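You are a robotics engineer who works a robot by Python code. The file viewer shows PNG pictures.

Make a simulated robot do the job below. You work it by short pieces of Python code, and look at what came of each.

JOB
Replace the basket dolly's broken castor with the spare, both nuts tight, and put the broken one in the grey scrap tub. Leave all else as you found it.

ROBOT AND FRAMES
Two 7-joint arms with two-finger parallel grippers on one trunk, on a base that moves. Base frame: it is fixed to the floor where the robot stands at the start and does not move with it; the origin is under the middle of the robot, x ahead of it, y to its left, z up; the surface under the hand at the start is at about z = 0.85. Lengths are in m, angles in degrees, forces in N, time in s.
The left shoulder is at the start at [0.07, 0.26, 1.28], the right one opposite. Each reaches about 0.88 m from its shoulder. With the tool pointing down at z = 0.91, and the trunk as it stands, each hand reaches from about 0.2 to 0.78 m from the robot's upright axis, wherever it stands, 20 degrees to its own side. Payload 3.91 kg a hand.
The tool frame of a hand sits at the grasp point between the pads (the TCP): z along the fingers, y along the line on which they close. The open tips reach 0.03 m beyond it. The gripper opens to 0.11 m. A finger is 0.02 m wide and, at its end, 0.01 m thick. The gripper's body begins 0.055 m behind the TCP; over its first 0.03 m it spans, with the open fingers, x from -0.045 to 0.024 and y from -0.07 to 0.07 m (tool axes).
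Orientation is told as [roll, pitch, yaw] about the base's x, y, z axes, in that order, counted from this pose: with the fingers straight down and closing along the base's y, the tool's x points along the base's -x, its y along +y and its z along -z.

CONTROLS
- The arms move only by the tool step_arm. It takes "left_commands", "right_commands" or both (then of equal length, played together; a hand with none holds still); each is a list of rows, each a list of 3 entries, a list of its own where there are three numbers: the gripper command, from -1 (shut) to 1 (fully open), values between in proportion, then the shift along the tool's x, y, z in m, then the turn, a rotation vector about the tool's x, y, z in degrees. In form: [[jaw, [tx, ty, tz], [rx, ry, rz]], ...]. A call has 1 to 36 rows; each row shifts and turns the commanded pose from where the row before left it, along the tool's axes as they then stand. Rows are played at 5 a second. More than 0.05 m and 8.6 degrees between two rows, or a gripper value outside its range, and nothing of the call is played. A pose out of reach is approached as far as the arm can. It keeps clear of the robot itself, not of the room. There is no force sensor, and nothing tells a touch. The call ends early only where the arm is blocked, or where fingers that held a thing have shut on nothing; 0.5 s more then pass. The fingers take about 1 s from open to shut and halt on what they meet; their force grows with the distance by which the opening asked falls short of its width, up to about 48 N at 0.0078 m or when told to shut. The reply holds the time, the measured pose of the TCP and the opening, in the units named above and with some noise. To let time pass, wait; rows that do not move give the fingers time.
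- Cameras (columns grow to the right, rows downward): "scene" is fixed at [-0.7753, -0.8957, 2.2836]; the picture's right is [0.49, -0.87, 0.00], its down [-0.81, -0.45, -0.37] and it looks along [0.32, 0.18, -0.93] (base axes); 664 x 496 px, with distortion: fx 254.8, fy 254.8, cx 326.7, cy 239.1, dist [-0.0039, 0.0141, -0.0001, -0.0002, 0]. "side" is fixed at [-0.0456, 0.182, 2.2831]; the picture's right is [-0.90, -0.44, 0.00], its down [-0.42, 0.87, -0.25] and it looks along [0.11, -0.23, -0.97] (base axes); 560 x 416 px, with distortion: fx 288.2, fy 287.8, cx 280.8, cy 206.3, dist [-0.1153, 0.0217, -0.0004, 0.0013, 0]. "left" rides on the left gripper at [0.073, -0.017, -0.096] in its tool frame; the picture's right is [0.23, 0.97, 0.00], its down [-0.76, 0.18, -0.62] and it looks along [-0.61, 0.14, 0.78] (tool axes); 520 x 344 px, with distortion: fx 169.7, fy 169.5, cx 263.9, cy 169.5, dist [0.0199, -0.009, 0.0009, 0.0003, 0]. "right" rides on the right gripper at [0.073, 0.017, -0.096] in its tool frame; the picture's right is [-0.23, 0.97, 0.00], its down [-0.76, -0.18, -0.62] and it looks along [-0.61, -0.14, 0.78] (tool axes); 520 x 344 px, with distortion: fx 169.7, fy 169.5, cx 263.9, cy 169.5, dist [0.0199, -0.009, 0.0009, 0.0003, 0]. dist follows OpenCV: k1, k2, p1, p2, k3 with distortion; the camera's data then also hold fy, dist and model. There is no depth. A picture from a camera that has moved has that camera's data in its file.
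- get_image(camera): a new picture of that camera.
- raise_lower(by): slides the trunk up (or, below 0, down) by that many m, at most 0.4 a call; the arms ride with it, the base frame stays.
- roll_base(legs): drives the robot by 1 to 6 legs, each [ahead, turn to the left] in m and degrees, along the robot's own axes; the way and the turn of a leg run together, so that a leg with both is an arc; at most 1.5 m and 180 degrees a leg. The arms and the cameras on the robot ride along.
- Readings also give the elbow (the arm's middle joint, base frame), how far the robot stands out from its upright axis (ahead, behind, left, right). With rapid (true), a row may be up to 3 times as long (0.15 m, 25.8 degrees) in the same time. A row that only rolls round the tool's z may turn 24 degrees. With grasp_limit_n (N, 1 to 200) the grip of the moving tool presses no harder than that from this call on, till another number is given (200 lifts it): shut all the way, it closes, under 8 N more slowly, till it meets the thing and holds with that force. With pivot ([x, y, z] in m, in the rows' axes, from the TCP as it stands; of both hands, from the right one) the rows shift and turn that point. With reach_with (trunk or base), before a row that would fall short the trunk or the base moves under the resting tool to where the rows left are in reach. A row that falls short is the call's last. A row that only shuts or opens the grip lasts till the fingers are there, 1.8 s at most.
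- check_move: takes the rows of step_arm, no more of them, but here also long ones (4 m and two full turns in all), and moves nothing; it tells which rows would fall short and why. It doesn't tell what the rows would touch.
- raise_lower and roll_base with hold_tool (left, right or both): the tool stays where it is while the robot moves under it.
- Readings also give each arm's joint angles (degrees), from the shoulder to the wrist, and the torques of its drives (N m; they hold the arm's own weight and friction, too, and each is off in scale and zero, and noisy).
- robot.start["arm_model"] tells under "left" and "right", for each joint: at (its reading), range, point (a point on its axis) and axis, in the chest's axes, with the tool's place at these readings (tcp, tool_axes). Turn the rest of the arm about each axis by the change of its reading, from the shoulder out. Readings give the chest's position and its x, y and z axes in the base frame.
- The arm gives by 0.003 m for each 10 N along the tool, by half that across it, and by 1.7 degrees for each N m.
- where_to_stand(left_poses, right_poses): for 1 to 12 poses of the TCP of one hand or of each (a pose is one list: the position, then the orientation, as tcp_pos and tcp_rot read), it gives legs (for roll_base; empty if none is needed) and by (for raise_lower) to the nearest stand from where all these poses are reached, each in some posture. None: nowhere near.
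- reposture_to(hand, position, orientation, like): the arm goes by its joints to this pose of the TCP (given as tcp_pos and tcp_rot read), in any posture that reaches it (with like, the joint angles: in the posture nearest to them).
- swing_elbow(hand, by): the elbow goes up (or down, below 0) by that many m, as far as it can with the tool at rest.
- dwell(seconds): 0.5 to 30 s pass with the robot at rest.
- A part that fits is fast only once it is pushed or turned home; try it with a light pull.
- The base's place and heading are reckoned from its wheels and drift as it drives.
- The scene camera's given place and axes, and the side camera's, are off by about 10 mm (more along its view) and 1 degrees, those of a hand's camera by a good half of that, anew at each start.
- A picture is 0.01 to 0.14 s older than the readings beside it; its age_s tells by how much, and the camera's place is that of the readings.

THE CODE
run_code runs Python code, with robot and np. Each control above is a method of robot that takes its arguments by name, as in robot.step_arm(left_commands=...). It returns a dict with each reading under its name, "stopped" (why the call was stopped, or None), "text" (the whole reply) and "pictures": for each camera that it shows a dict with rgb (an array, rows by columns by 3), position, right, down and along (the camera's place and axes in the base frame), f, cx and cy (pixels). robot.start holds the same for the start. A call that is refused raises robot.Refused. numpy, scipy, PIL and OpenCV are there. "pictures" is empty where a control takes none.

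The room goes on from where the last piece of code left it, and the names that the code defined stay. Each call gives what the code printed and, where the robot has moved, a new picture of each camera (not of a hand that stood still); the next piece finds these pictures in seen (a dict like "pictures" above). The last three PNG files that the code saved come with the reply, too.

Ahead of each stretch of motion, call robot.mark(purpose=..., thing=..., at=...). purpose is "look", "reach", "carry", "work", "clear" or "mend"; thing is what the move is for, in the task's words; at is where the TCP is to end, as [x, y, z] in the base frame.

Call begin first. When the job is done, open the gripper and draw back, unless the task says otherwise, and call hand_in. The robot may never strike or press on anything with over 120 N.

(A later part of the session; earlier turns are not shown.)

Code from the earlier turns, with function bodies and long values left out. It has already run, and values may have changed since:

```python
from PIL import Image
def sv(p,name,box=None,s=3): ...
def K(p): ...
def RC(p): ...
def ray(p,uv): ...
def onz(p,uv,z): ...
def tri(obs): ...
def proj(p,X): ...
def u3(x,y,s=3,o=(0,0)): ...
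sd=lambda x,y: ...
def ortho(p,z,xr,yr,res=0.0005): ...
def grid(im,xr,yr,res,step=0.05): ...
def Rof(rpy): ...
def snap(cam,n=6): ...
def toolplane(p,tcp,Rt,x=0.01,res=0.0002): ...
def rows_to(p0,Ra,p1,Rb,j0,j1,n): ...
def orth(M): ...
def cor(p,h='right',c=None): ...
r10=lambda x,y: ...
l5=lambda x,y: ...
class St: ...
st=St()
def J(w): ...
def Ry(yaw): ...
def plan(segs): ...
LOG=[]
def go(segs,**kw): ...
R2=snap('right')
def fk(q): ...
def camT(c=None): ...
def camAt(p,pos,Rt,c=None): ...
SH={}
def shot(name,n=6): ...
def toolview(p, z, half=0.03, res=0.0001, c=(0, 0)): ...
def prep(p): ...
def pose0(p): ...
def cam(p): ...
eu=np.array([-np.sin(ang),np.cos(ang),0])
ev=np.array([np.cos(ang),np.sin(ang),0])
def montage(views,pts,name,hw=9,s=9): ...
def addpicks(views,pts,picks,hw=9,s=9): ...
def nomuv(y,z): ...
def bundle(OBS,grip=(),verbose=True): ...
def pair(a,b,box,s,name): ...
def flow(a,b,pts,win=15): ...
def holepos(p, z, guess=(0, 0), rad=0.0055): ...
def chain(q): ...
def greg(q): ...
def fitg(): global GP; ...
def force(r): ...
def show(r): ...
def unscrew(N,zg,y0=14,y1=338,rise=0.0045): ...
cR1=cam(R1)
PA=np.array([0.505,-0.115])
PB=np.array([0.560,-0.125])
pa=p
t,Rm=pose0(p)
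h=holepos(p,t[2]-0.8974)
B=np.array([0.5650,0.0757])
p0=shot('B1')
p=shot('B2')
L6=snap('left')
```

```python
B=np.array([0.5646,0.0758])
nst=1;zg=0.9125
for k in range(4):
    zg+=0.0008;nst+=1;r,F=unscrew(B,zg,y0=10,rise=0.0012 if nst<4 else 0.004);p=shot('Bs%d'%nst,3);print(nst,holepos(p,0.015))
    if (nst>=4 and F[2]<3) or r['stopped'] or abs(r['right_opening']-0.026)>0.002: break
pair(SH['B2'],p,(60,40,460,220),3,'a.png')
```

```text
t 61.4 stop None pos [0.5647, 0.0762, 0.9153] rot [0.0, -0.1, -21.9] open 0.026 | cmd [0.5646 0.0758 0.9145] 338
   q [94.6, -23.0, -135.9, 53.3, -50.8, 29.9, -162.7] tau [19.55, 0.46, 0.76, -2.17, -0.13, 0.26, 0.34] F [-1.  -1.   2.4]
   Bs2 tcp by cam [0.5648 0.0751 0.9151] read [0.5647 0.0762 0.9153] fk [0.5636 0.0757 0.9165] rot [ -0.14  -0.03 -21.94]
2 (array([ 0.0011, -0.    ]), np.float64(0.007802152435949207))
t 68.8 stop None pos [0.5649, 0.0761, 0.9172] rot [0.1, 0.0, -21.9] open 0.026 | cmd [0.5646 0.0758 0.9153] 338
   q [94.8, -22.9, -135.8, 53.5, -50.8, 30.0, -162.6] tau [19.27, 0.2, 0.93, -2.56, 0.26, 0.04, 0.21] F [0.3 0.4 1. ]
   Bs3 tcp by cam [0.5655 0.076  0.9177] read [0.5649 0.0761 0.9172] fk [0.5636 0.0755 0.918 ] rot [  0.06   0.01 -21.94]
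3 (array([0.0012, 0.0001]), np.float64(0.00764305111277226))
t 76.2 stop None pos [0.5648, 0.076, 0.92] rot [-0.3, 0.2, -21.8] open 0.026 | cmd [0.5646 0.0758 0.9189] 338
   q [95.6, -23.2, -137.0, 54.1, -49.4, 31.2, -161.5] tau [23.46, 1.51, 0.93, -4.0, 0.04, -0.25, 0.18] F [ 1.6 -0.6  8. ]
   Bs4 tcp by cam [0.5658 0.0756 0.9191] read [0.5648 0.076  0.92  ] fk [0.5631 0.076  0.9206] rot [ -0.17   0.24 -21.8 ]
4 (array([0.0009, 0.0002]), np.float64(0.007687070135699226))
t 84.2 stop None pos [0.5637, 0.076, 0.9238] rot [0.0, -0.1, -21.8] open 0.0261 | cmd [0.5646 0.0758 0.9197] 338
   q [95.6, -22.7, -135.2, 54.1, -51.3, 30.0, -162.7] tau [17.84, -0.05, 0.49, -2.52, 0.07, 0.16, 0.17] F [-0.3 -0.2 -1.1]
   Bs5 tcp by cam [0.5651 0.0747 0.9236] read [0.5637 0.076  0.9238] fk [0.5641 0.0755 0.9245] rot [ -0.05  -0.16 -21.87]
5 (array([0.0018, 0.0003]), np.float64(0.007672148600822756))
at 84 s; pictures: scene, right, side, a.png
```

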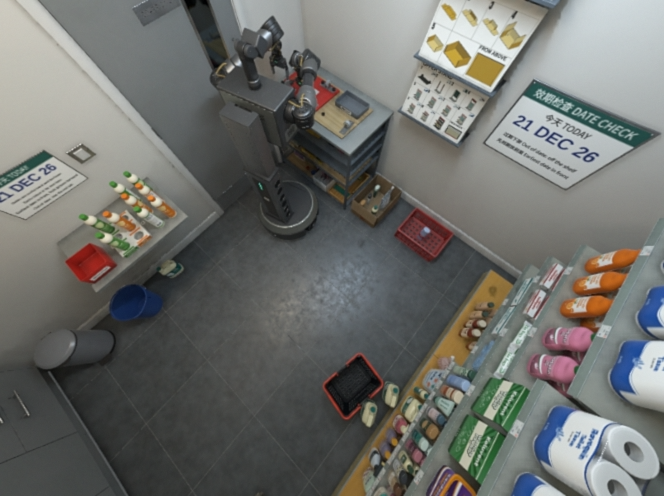

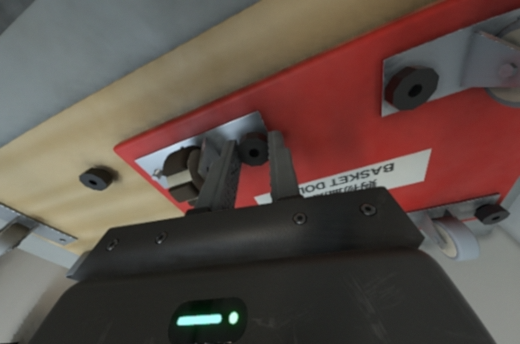

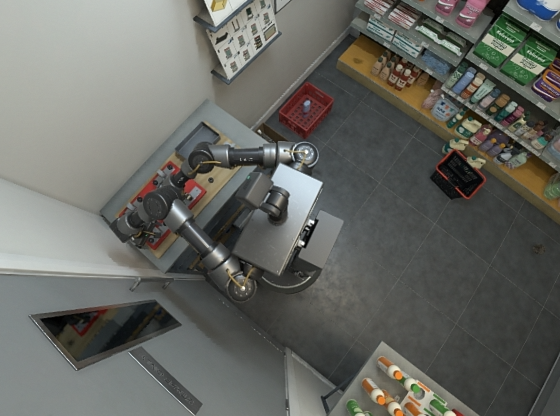

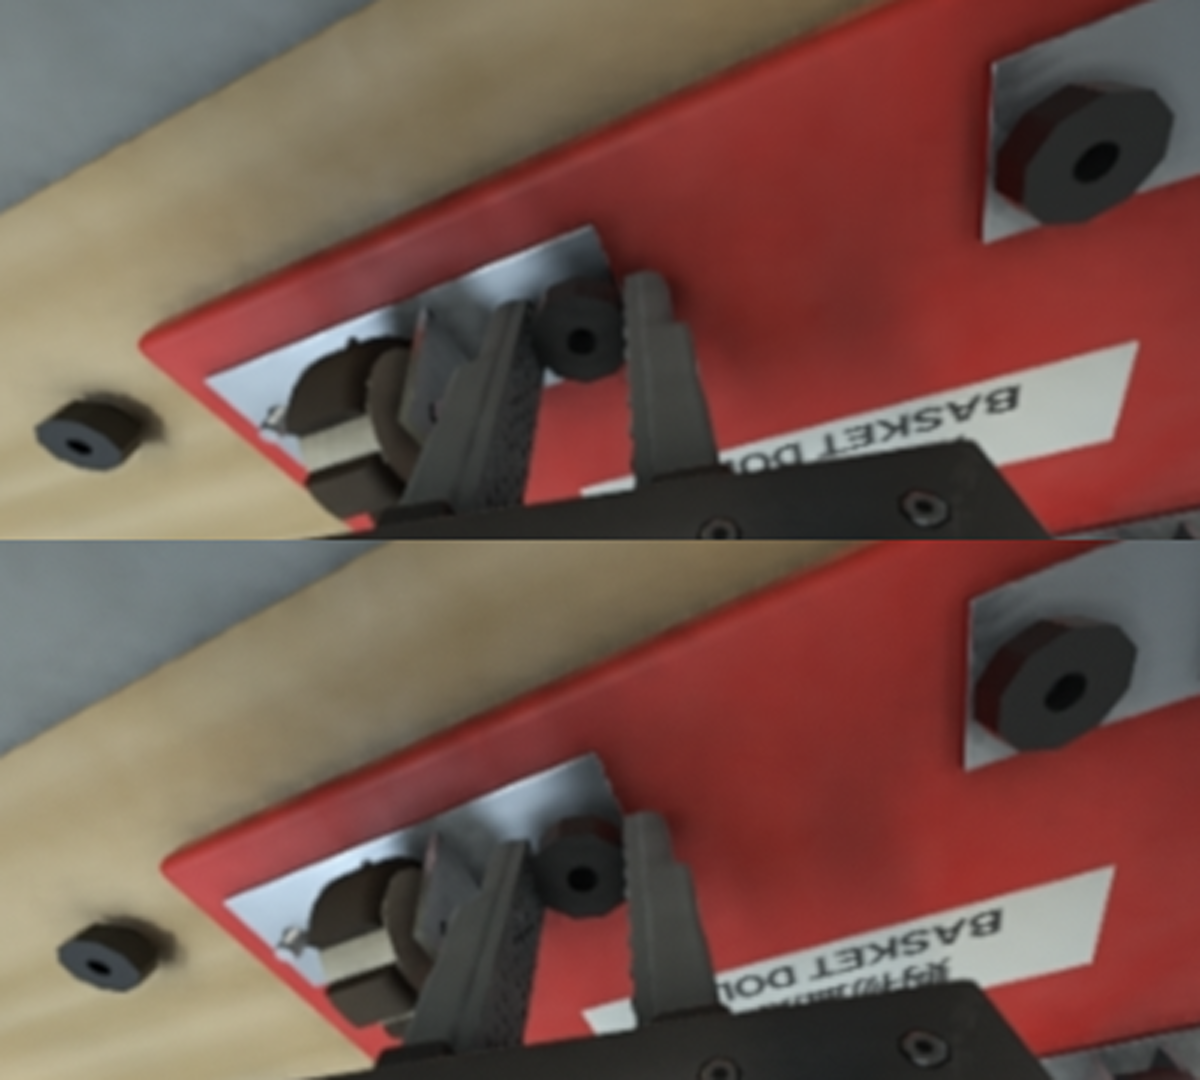

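```python
def sync(p):
    e=(p['tc']-[0.0008,0,0]+p['tr'])/2;print('sync',e-st.p);st.p=e
sync(p)
robot.mark(purpose='carry',thing='second nut, to the board',at=[*PB,0.893])
r=go([([*st.p[:2],0.94],None,None,2),([*B,0.985],315,None,2),([0.564,0.045,0.998],290,None,1),([0.562,-0.06,0.992],225,None,3),([*PB,0.945],180,None,3),([*PB,0.91],None,None,2),([*PB,0.8955],None,None,2)],rapid=True)
p=shot('PB0');print(holepos(p,0.018));sv(p,'a.png')
L7=snap('left');sv(L7,'b.png',(0,0,170,100),8)
```

```text
sync [-0.0006 -0.0005  0.004 ]
t 87.5 stop None pos [0.5593, -0.1237, 0.8961] rot [-0.1, -0.1, -179.9] open 0.0261 | cmd [ 0.56   -0.125   0.8955] 180
   q [87.2, 11.8, -111.7, 78.6, -67.5, 1.7, -22.5] tau [19.01, -0.88, 2.47, 0.43, 0.1, 0.01, 0.14] F [ 0.2 -0.4 -0. ]
   PB0 tcp by cam [ 0.5615 -0.1235  0.8948] read [ 0.5593 -0.1237  0.8961] fk [ 0.5596 -0.1237  0.8954] rot [  -0.1    -0.06 -179.87]
(array([ 0.0002, -0.0003]), np.float64(0.007663015581557023))
at 87 s; pictures: scene, right, side, a.png, b.png
```

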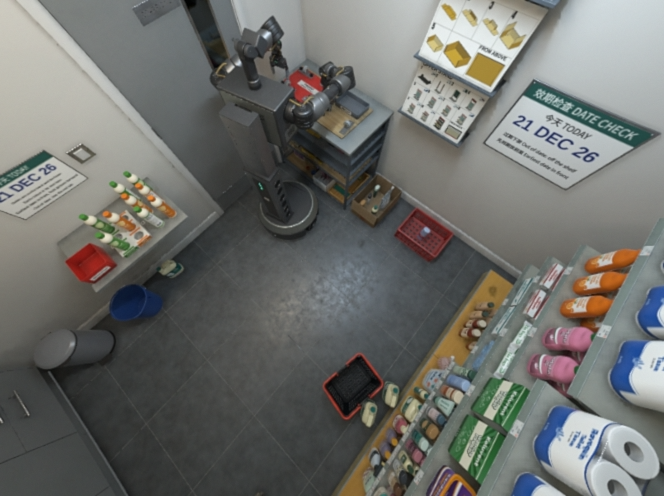

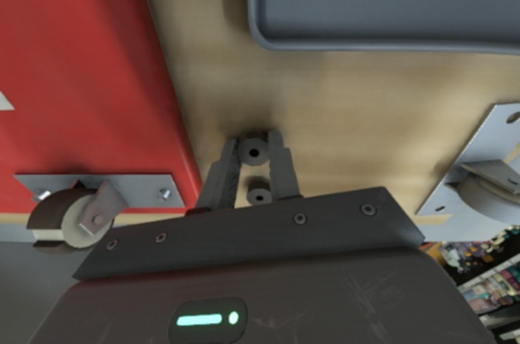

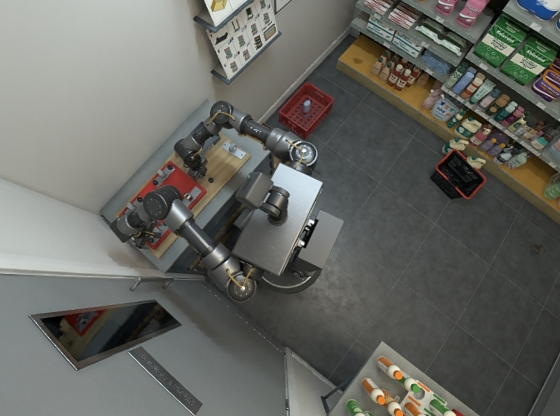

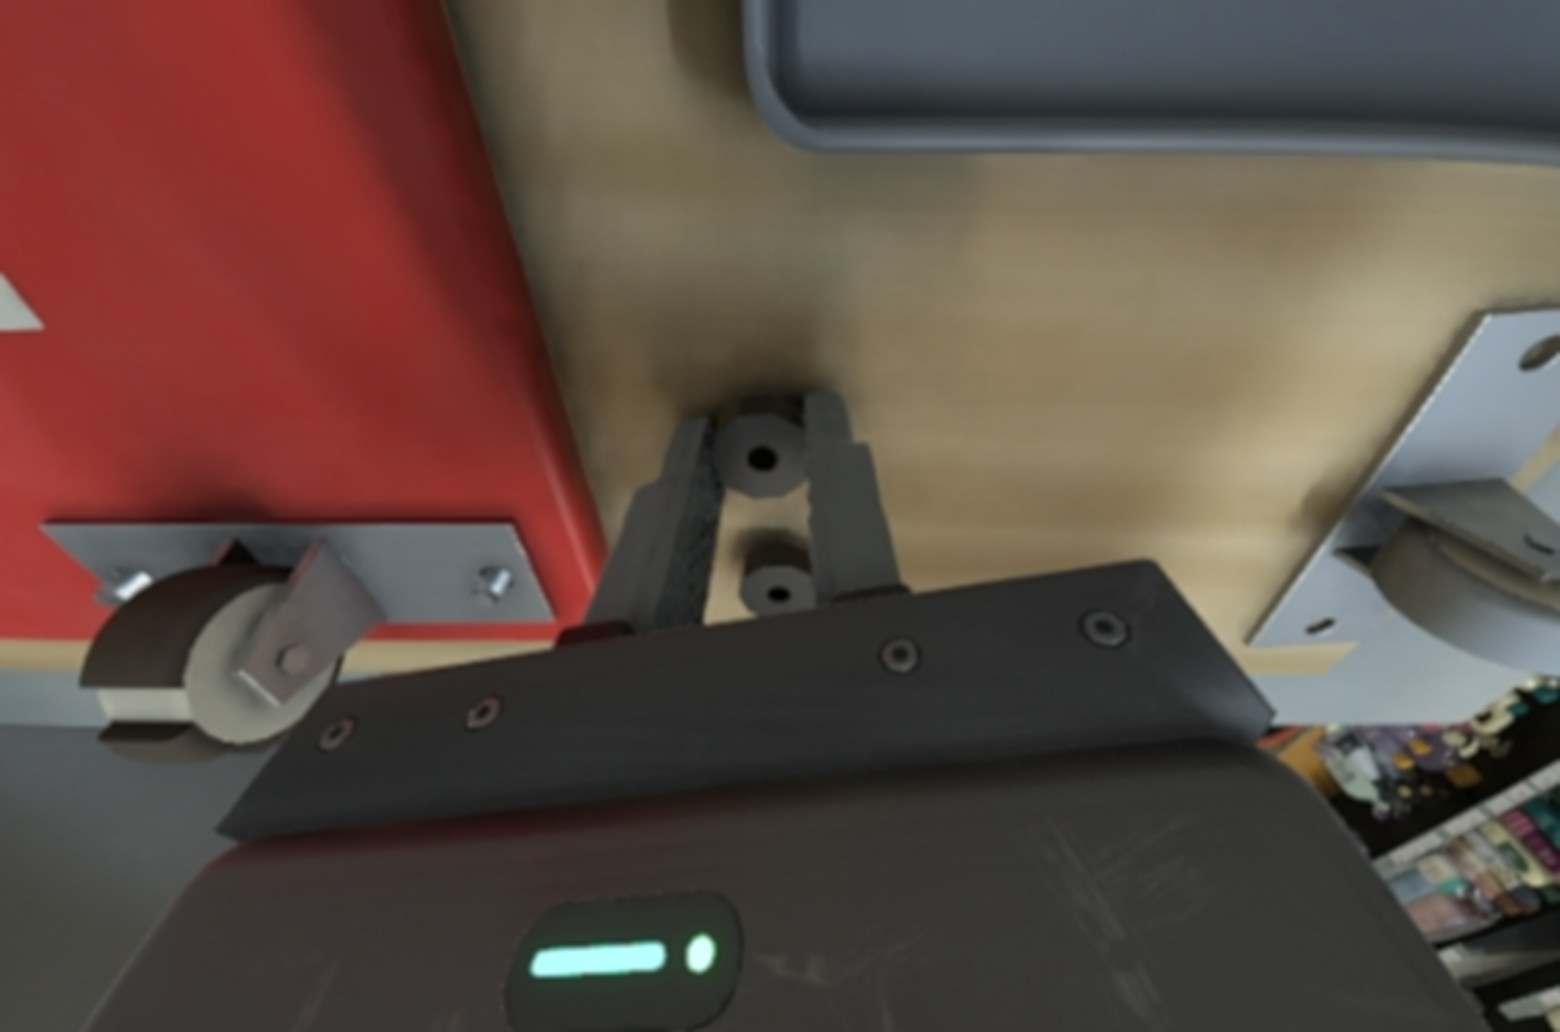

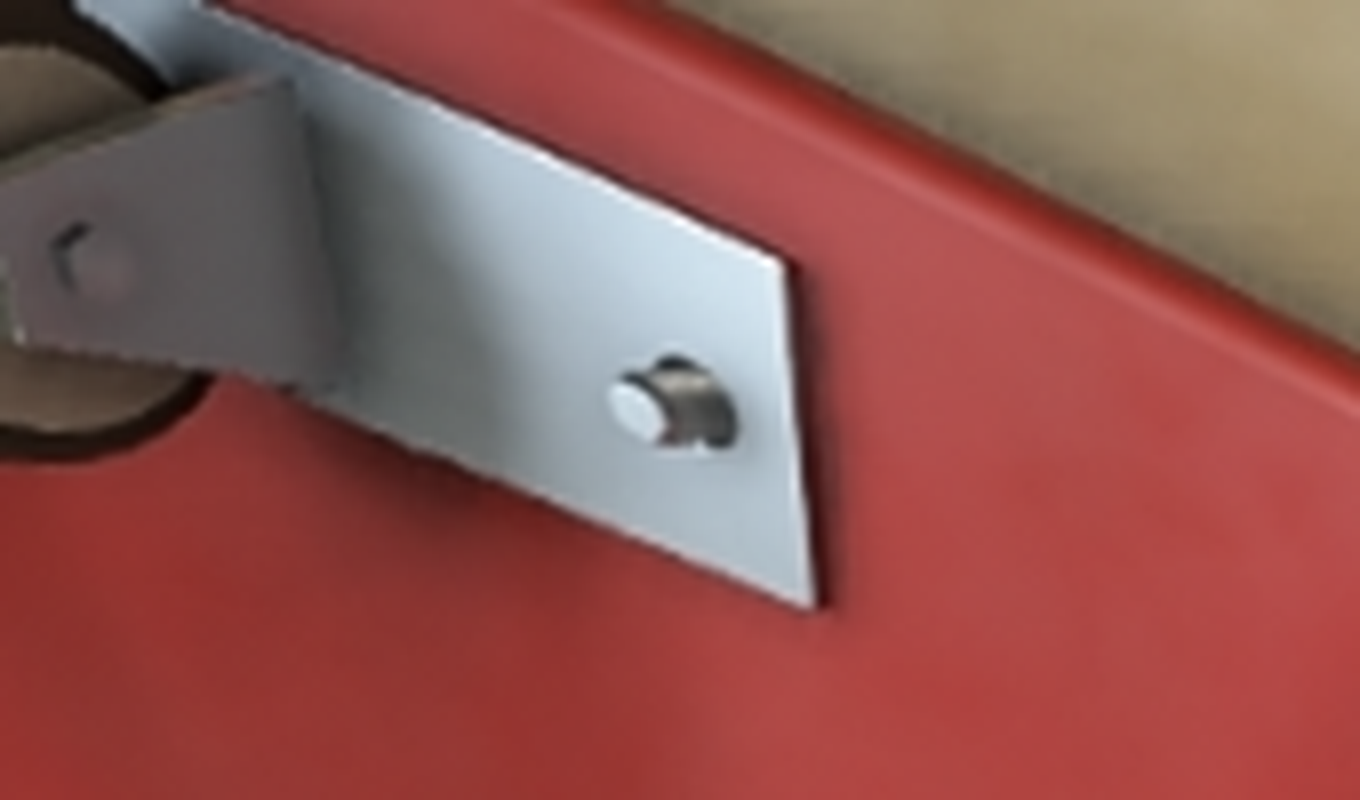

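```python
r=go([([*PB,0.8915],None,None,2)]);p=shot('PB1')
Cc=np.array([0.5522,0.0213,0])
def loc(X): return np.array([(X-Cc)@eu,(X-Cc)@ev,X[2]]).round(4)
cPA,cPB,cA0=cam(SH['PA0']),cam(SH['PB0']),cam(SH['A0'])
a6=lambda x,y:u3(x,y,6,(160,90))
for nm,ob in(('axle',[(cPA,u3(264,657)),(cPB,u3(291,660)),(cR1,r10(870,245))]),
  ('forktop far',[(cPA,u3(195,672)),(cPB,u3(238,670)),(cR1,r10(893,335)),(cA0,a6(930,545))]),
  ('forktop near',[(cPA,u3(261,705)),(cPB,u3(279,704)),(cR1,r10(985,160)),(cA0,a6(970,440))]),
  ('studA top',[(cPA,u3(438,545)),(cPB,u3(484,588)),(cam(SH['B0']),(127,80))])):
    X,e=tri(ob);print(nm,X,loc(X),e)
# tub rim
cR2=cam(R2);b5=lambda x,y:u3(x,y,5,(110,105))
print(tri([(cR1,b5(368,68)),(cR2,u3(162,595))]),tri([(cR1,b5(1050,65)),(cPB,u3(765,150))]))
for uv in(b5(368,68),b5(1050,65),b5(980,385),b5(458,385)): print(onz(cR1,uv,0.905))
```

```text
t 88.2 stop None pos [0.5587, -0.1265, 0.894] rot [-0.1, 0.0, -179.9] open 0.0261 | cmd [ 0.56   -0.125   0.8915] 180
   q [87.0, 11.8, -111.8, 78.4, -67.4, 1.6, -22.7] tau [17.53, -0.96, 2.05, 0.78, 0.17, 0.06, 0.24] F [-0.   0.  -2.7]
   PB1 tcp by cam [ 0.5585 -0.1257  0.8926] read [ 0.5587 -0.1265  0.894 ] fk [ 0.5597 -0.1245  0.8933] rot [  -0.      0.01 -179.95]
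axle [0.5486 0.007  0.9105] [-0.0147 -0.0002  0.9105] [0.0008, 0.001, 0.0003]
forktop far [0.5567 0.006  0.9192] [-0.0139  0.0079  0.9192] [0.0005, 0.0011, 0.0007, 0.0001]
forktop near [0.5417 0.0104 0.9188] [-0.013  -0.0077  0.9188] [0.0006, 0.0008, 0.001, 0.0007]
studA top [ 0.5393 -0.0319  0.886 ] [-0.0547 -0.0004  0.886 ] [0.0007, 0.0015, 0.0014]
(array([ 0.5795, -0.3517,  0.9044]), [0.0013, 0.0013]) (array([ 0.627 , -0.144 ,  0.9032]), [0.0007, 0.0007])
[ 0.578  -0.3516  0.905 ]
[ 0.6264 -0.1451  0.905 ]
[ 0.7582 -0.1774  0.905 ]
[ 0.708 -0.386  0.905]
at 88 s; pictures: scene, side
```

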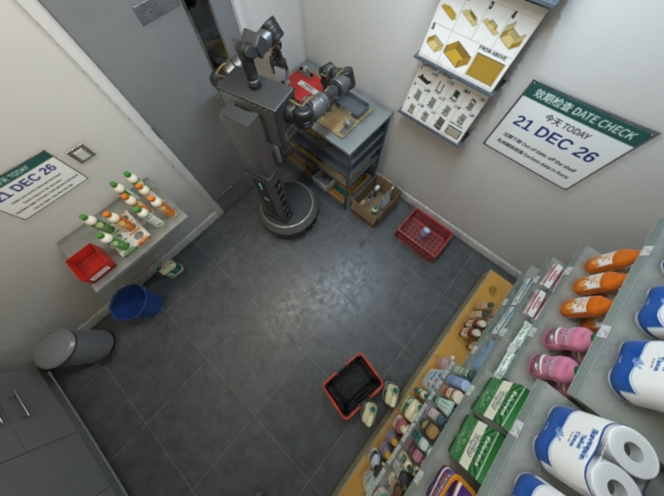

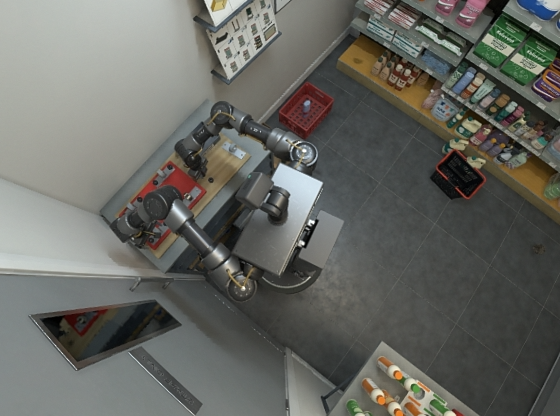

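```python
robot.mark(purpose='clear',thing='second nut',at=[*PB,0.93])
r=go([(None,None,J(0.04),1),([*PB,0.93],None,J(0.046),2)]);p=shot('PB2');sync(p)
C=Cc[:2].copy();YC=166.7
robot.mark(purpose='reach',thing='broken castor',at=[*C,0.925])
r=go([([0.559,-0.105,0.968],176,J(0.05),1),([0.557,-0.062,0.982],172,None,1),([0.553,0.008,0.982],YC,None,2),([*C,0.972],None,None,1),([*C,0.925],None,None,3)])
p=shot('C0');sv(p,'a.png',(110,60,410,230),5)
Image.fromarray(toolview(p,pose0(p)[0][2]-0.881,0.08,0.00016)).save('b.png')
```

```text
t 89.6 stop None pos [0.5603, -0.1253, 0.9299] rot [-0.1, -0.1, -179.9] open 0.0463 | cmd [ 0.56  -0.125  0.93 ] 180
   q [90.5, 12.8, -109.8, 81.5, -70.5, 3.4, -21.0] tau [19.08, -1.56, 2.79, 0.36, -0.09, 0.14, 0.26] F [-0.7 -0.6  0.8]
   PB2 tcp by cam [ 0.5609 -0.125   0.9294] read [ 0.5603 -0.1253  0.9299] fk [ 0.5604 -0.1247  0.9303] rot [  -0.08   -0.03 -179.9 ]
sync [ 0.0002 -0.0001 -0.0004]
t 91.7 stop None pos [0.5527, 0.0213, 0.9253] rot [0.1, 0.1, 166.9] open 0.0503 | cmd [0.5522 0.0213 0.925 ] 166.7
   q [90.7, -9.4, -114.7, 64.4, -67.8, 11.0, -1.1] tau [19.32, -0.78, 2.56, -0.4, 0.05, -0.01, 0.27] F [ 0.2 -0.3  1.3]
   C0 tcp by cam [0.5527 0.0223 0.9224] read [0.5527 0.0213 0.9253] fk [0.5517 0.0216 0.925 ] rot [  0.07   0.07 166.88]
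at 92 s; pictures: scene, right, side, a.png, b.png
```

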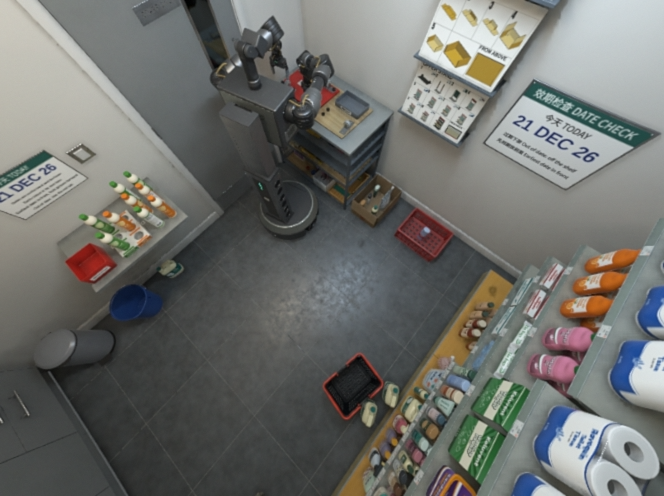

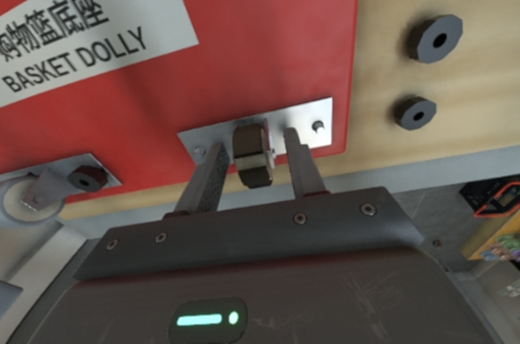

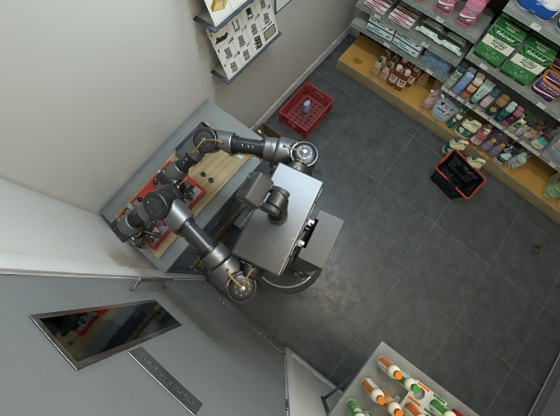

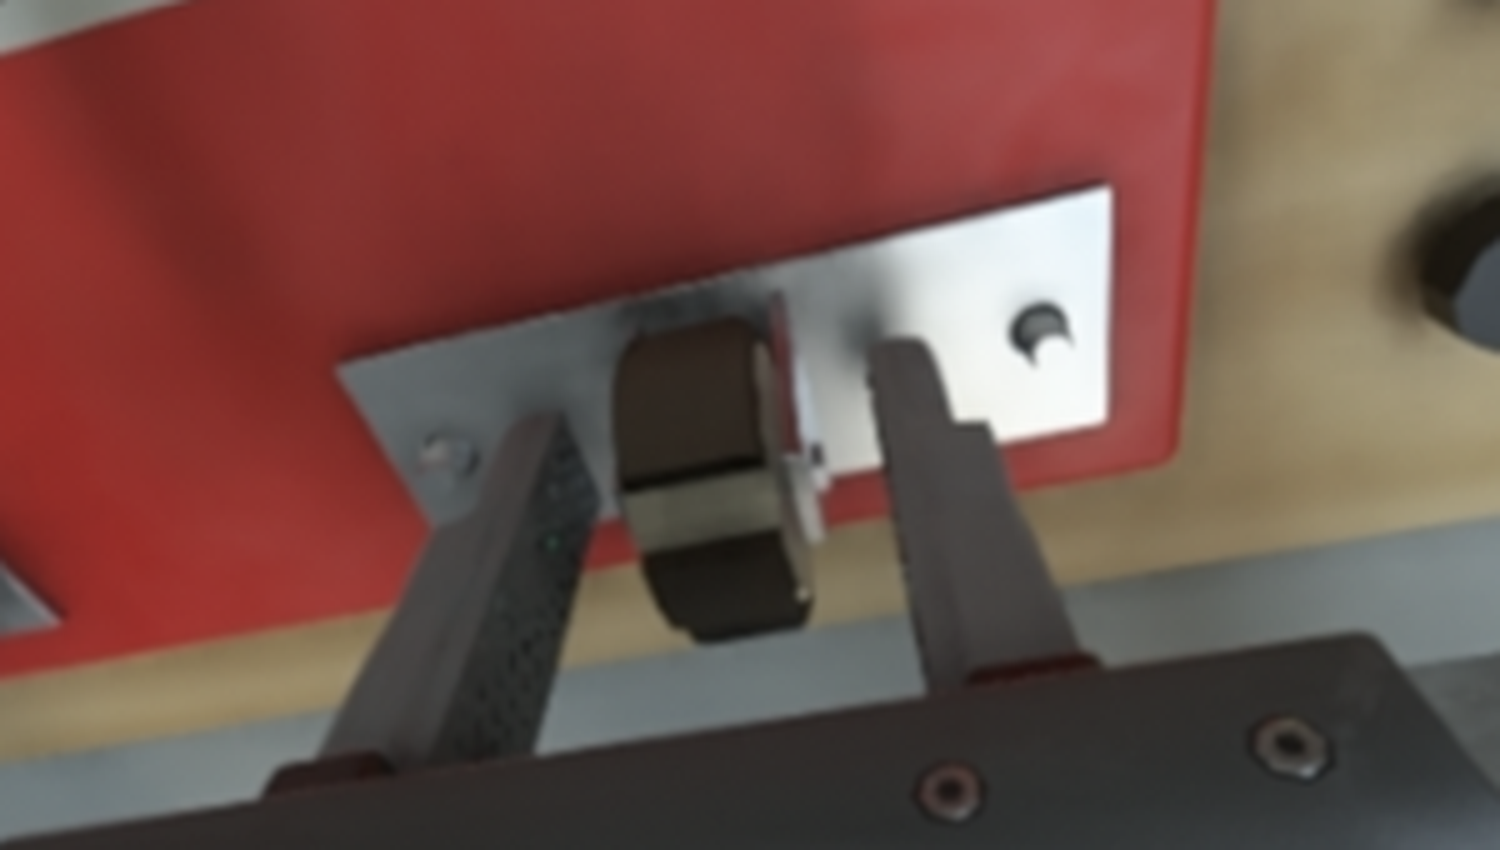

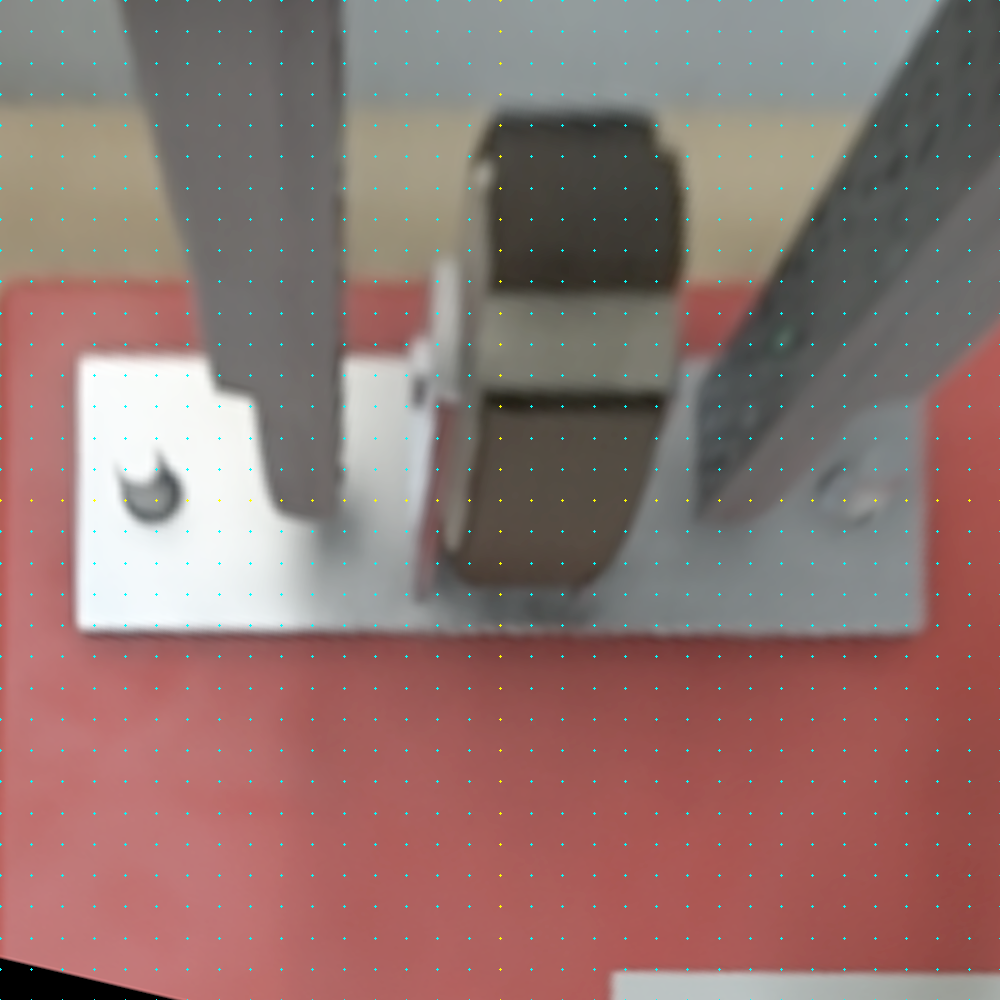

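```python
r=go([(None,None,-1,1)]);p0=shot('C1')
TUB=np.array([0.668,-0.265])
robot.mark(purpose='carry',thing='broken castor, to the grey scrap tub',at=[*TUB,0.91])
r=go([([*C,0.945],None,None,3)]);p=shot('C2')
Image.fromarray(np.vstack([toolview(p0,0.043,0.08,0.00013)[300:900],toolview(p,0.043,0.08,0.00013)[300:900]])).save('b.png')
```

```text
t 92.5 stop None pos [0.5529, 0.0213, 0.9254] rot [0.2, 0.2, 166.9] open 0.0283 | cmd [0.5522 0.0213 0.925 ] 166.7
   q [90.7, -9.5, -114.7, 64.1, -67.9, 11.2, -1.2] tau [18.97, -1.16, 2.15, -0.18, 0.29, 0.03, 0.32] F [ 0.3  0.5 -0.2]
   C1 tcp by cam [0.5523 0.0211 0.9249] read [0.5529 0.0213 0.9254] fk [0.5521 0.0218 0.9253] rot [  0.21   0.09 166.9 ]
t 93.6 stop None pos [0.5529, 0.0225, 0.9451] rot [0.1, 0.1, 166.9] open 0.0283 | cmd [0.5522 0.0213 0.945 ] 166.7
   q [92.7, -8.8, -113.2, 66.1, -69.3, 11.8, -0.4] tau [19.23, -0.18, 2.27, -0.8, 0.1, 0.01, 0.18] F [ 0.4 -0.3  0.6]
   C2 tcp by cam [0.5531 0.0229 0.9451] read [0.5529 0.0225 0.9451] fk [0.5514 0.022  0.9453] rot [  0.12   0.09 166.79]
at 94 s; pictures: scene, right, side, b.png
```

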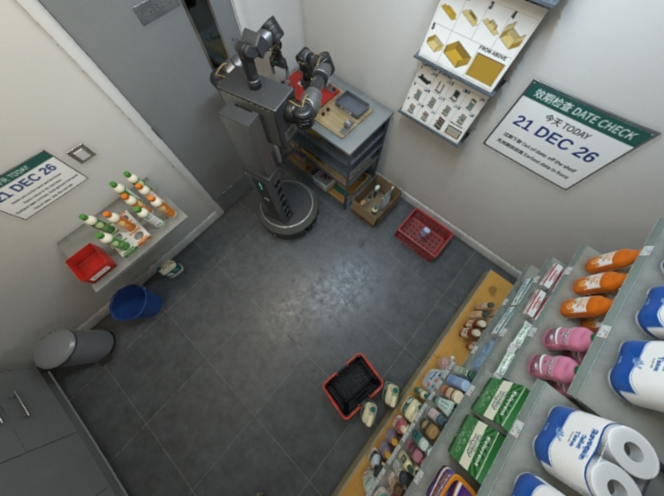

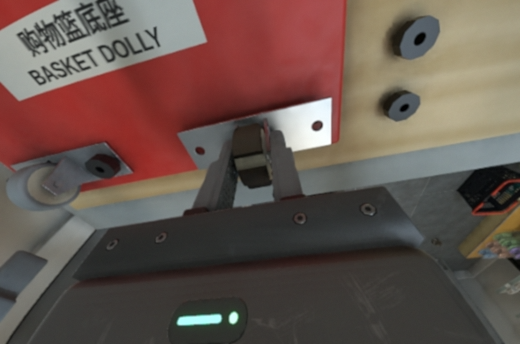

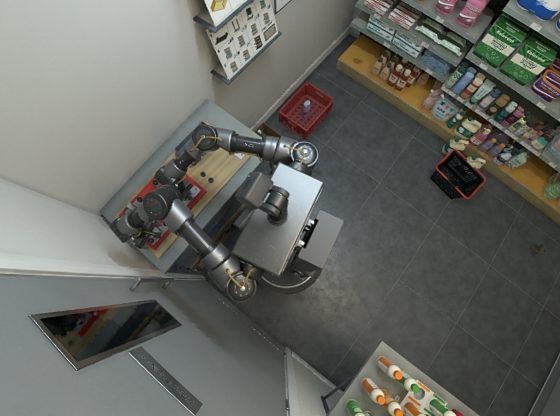

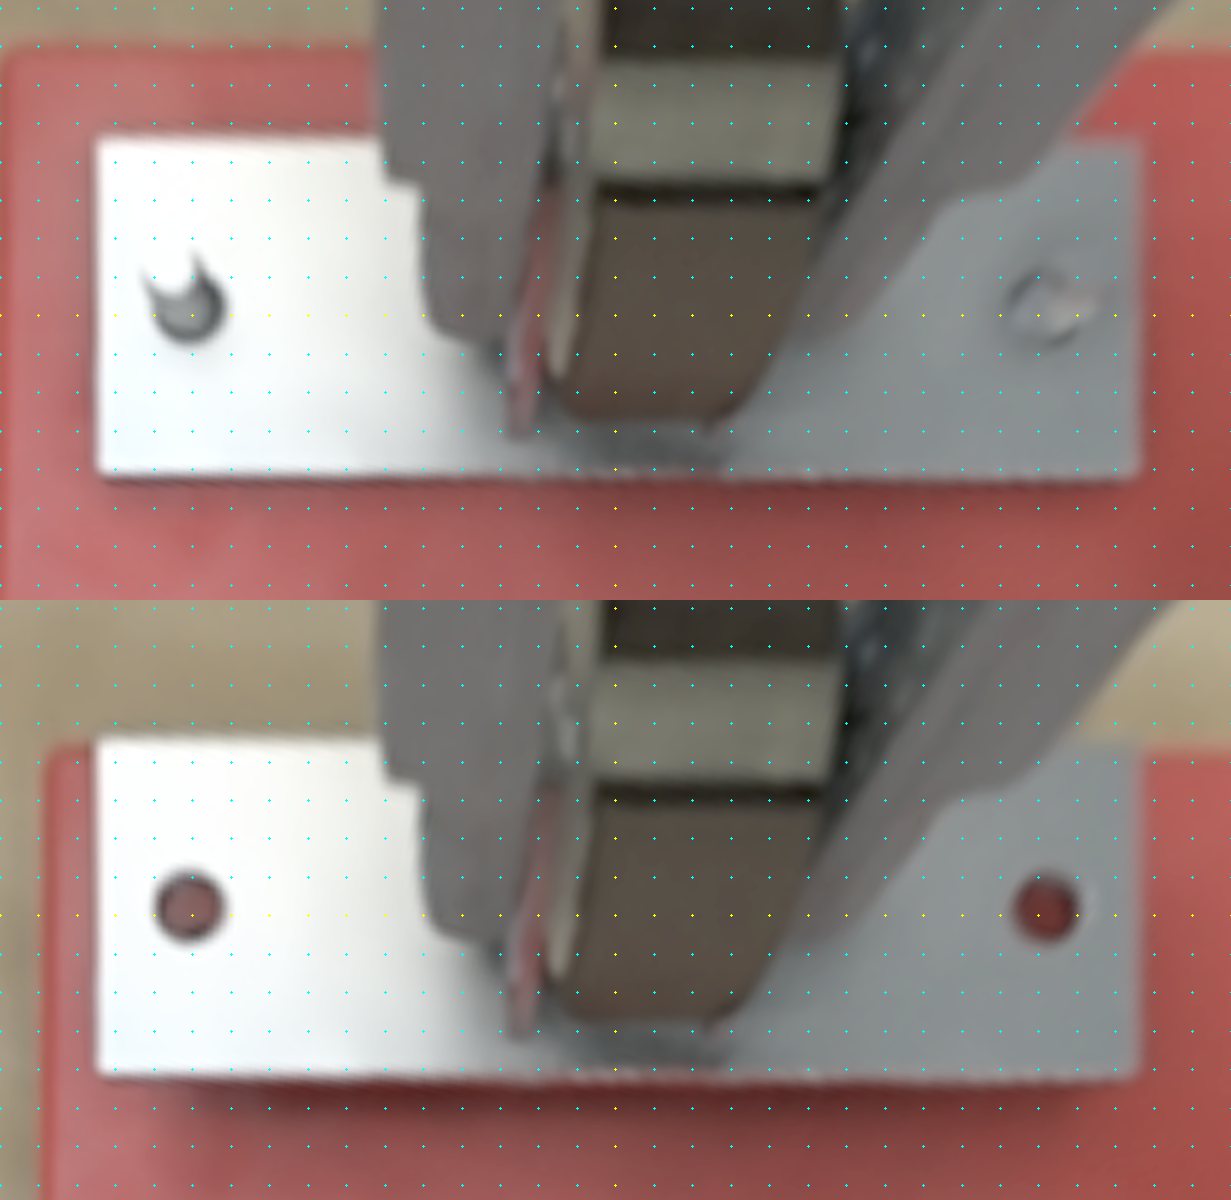

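```python
segs=[([0.556,0.010,0.975],None,None,1),([0.570,-0.025,0.988],None,None,1),([0.662,-0.250,0.985],None,None,6),([*TUB,0.972],None,None,1),([*TUB,0.925],None,None,3),([*TUB,0.9125],None,None,2)]
print(robot.check_move(right_commands=plan(segs)[0])['text'])
r=go(segs);p=shot('T0');sv(p,'a.png')
```

```text
every row is in reach
t 96.9 stop None pos [0.6689, -0.2645, 0.9129] rot [0.1, 0.2, 166.9] open 0.0283 | cmd [ 0.668  -0.265   0.9125] 166.7
   q [90.2, 12.7, -126.4, 47.6, -61.6, 23.6, -36.0] tau [22.3, -1.54, 0.8, -2.14, 0.15, 0.13, 0.19] F [-0.1  0.1  2.8]
   T0 tcp by cam [ 0.6685 -0.2647  0.9128] read [ 0.6689 -0.2645  0.9129] fk [ 0.6671 -0.2641  0.9135] rot [  0.08  -0.02 166.98]
at 97 s; pictures: scene, right, side, a.png
```

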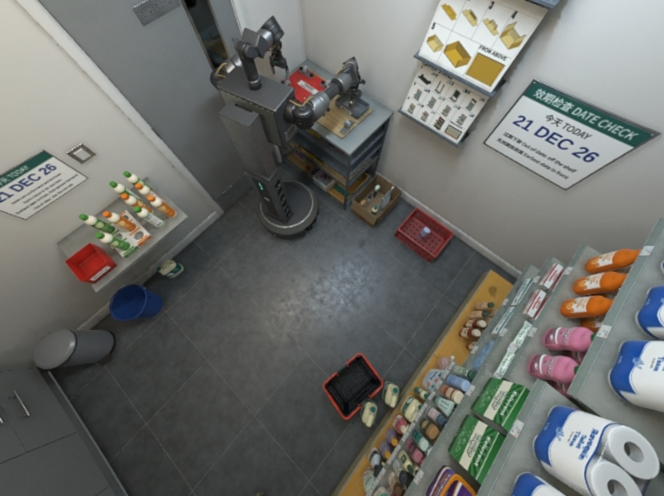

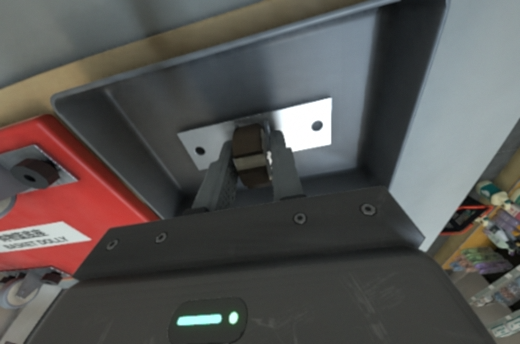

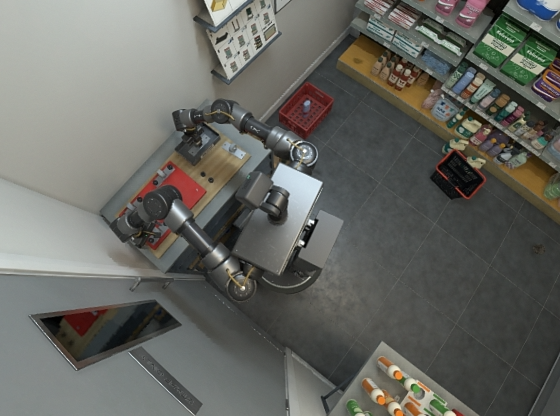

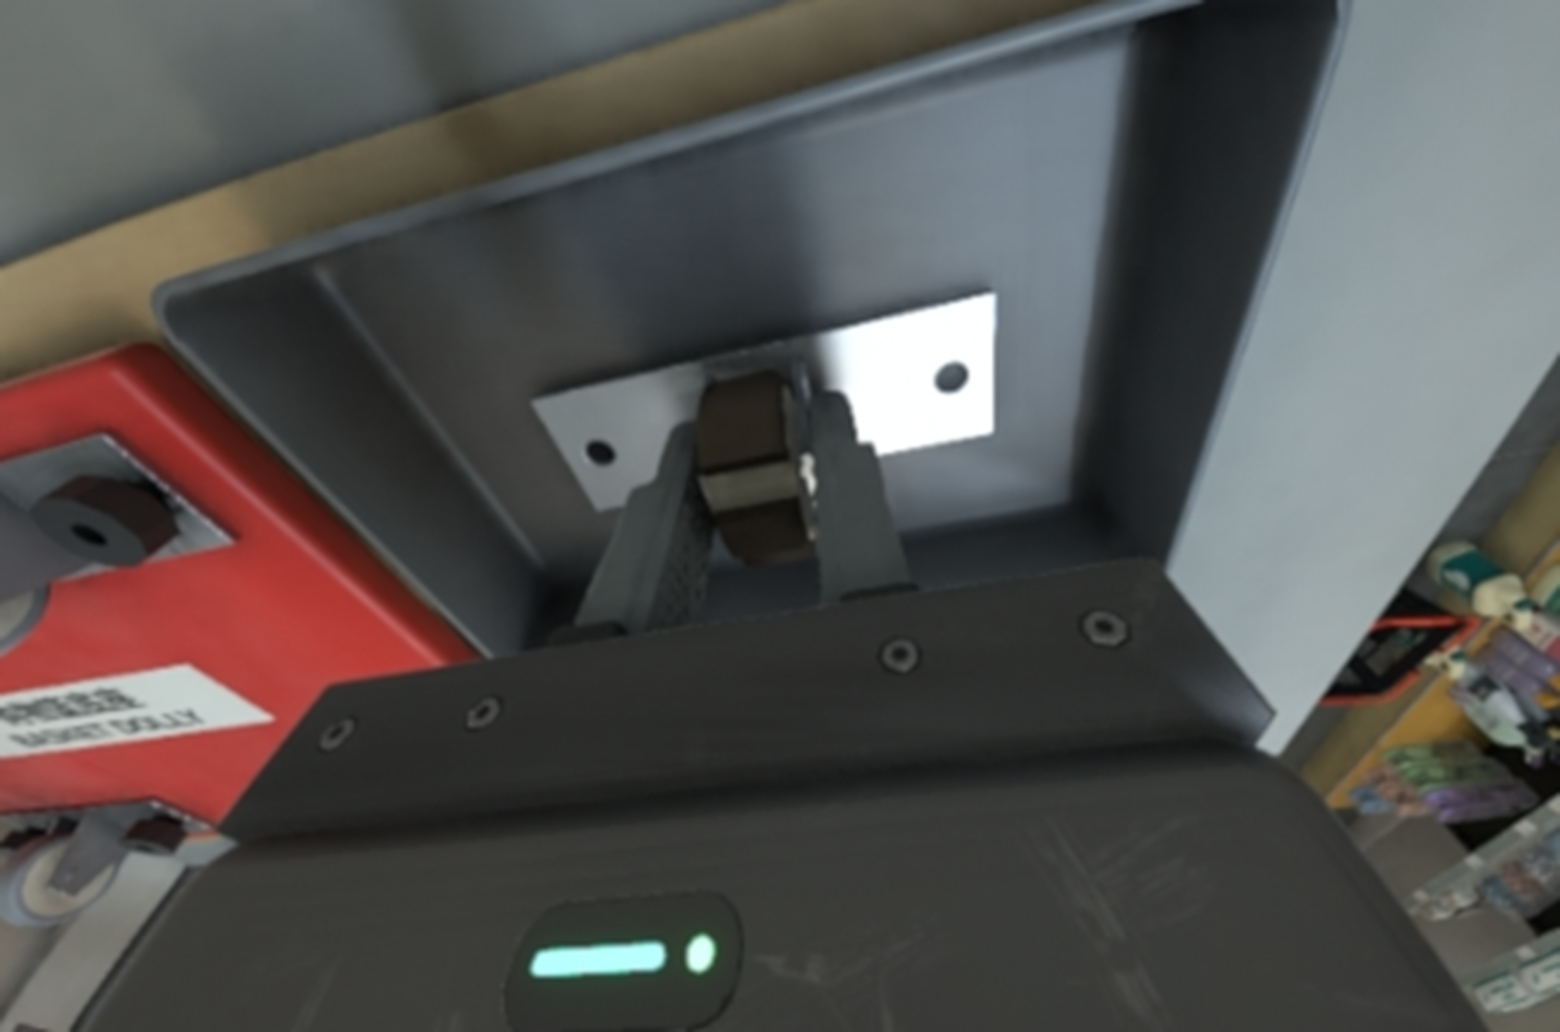

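```python
F0=force(LOG[-1])[0][2]
r=go([([*TUB,0.9080],None,None,1)])
if force(r)[0][2]>F0-1.5: r=go([([*TUB,0.9055],None,None,1)])
robot.mark(purpose='clear',thing='broken castor',at=[*TUB,0.965])
r=go([(None,None,J(0.05),1),([*TUB,0.962],None,None,2)]);p=shot('T1');sync(p);pT=p
SP=np.array([0.4813,-0.3206]);YS=83.3
robot.mark(purpose='reach',thing='spare castor',at=[*SP,0.907])
segs=[([0.655,-0.269,0.975],158.3,None,1),([0.495,-0.317,0.975],91.7,None,8),([*SP,0.955],YS,None,1)]
r=go(segs);p=shot('S0')
sv(pT,'a.png',None,2)
Image.fromarray(toolview(p,pose0(p)[0][2]-0.863,0.08,0.00016)).save('b.png')
```

```text
t 97.4 stop None pos [0.6676, -0.2647, 0.9109] rot [0.3, 0.1, 166.9] open 0.0283 | cmd [ 0.668 -0.265  0.908] 166.7
   q [89.8, 12.4, -126.7, 46.9, -61.5, 23.8, -36.2] tau [18.34, -0.16, 0.79, -0.54, 0.4, 0.29, 0.23] F [ 0.1  1.  -4. ]
t 98.7 stop None pos [0.6668, -0.2655, 0.9625] rot [-0.1, 0.0, 166.8] open 0.0506 | cmd [ 0.668 -0.265  0.962] 166.7
   q [95.4, 14.5, -124.7, 51.9, -65.6, 24.3, -35.7] tau [20.92, -1.47, 0.98, -1.85, -0.01, 0.15, 0.16] F [-0.6 -0.3  1. ]
   T1 tcp by cam [ 0.6682 -0.2655  0.9609] read [ 0.6668 -0.2655  0.9625] fk [ 0.6675 -0.2652  0.9627] rot [ -0.09  -0.01 166.78]
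sync [-0.0009 -0.0005 -0.0003]
t 101.2 stop None pos [0.4814, -0.3194, 0.9553] rot [-0.1, -0.3, 83.0] open 0.0506 | cmd [ 0.4813 -0.3206  0.955 ] 83.3
   q [96.2, 44.6, -112.7, 109.2, -70.8, -1.8, 70.4] tau [15.29, -1.51, 2.75, 0.89, 0.03, 0.16, 0.2] F [-0.7 -0.4  0.6]
   S0 tcp by cam [ 0.4834 -0.3186  0.9537] read [ 0.4814 -0.3194  0.9553] fk [ 0.4819 -0.319   0.9565] rot [-0.08 -0.43 82.99]
at 101 s; pictures: scene, right, side, a.png, b.png
```

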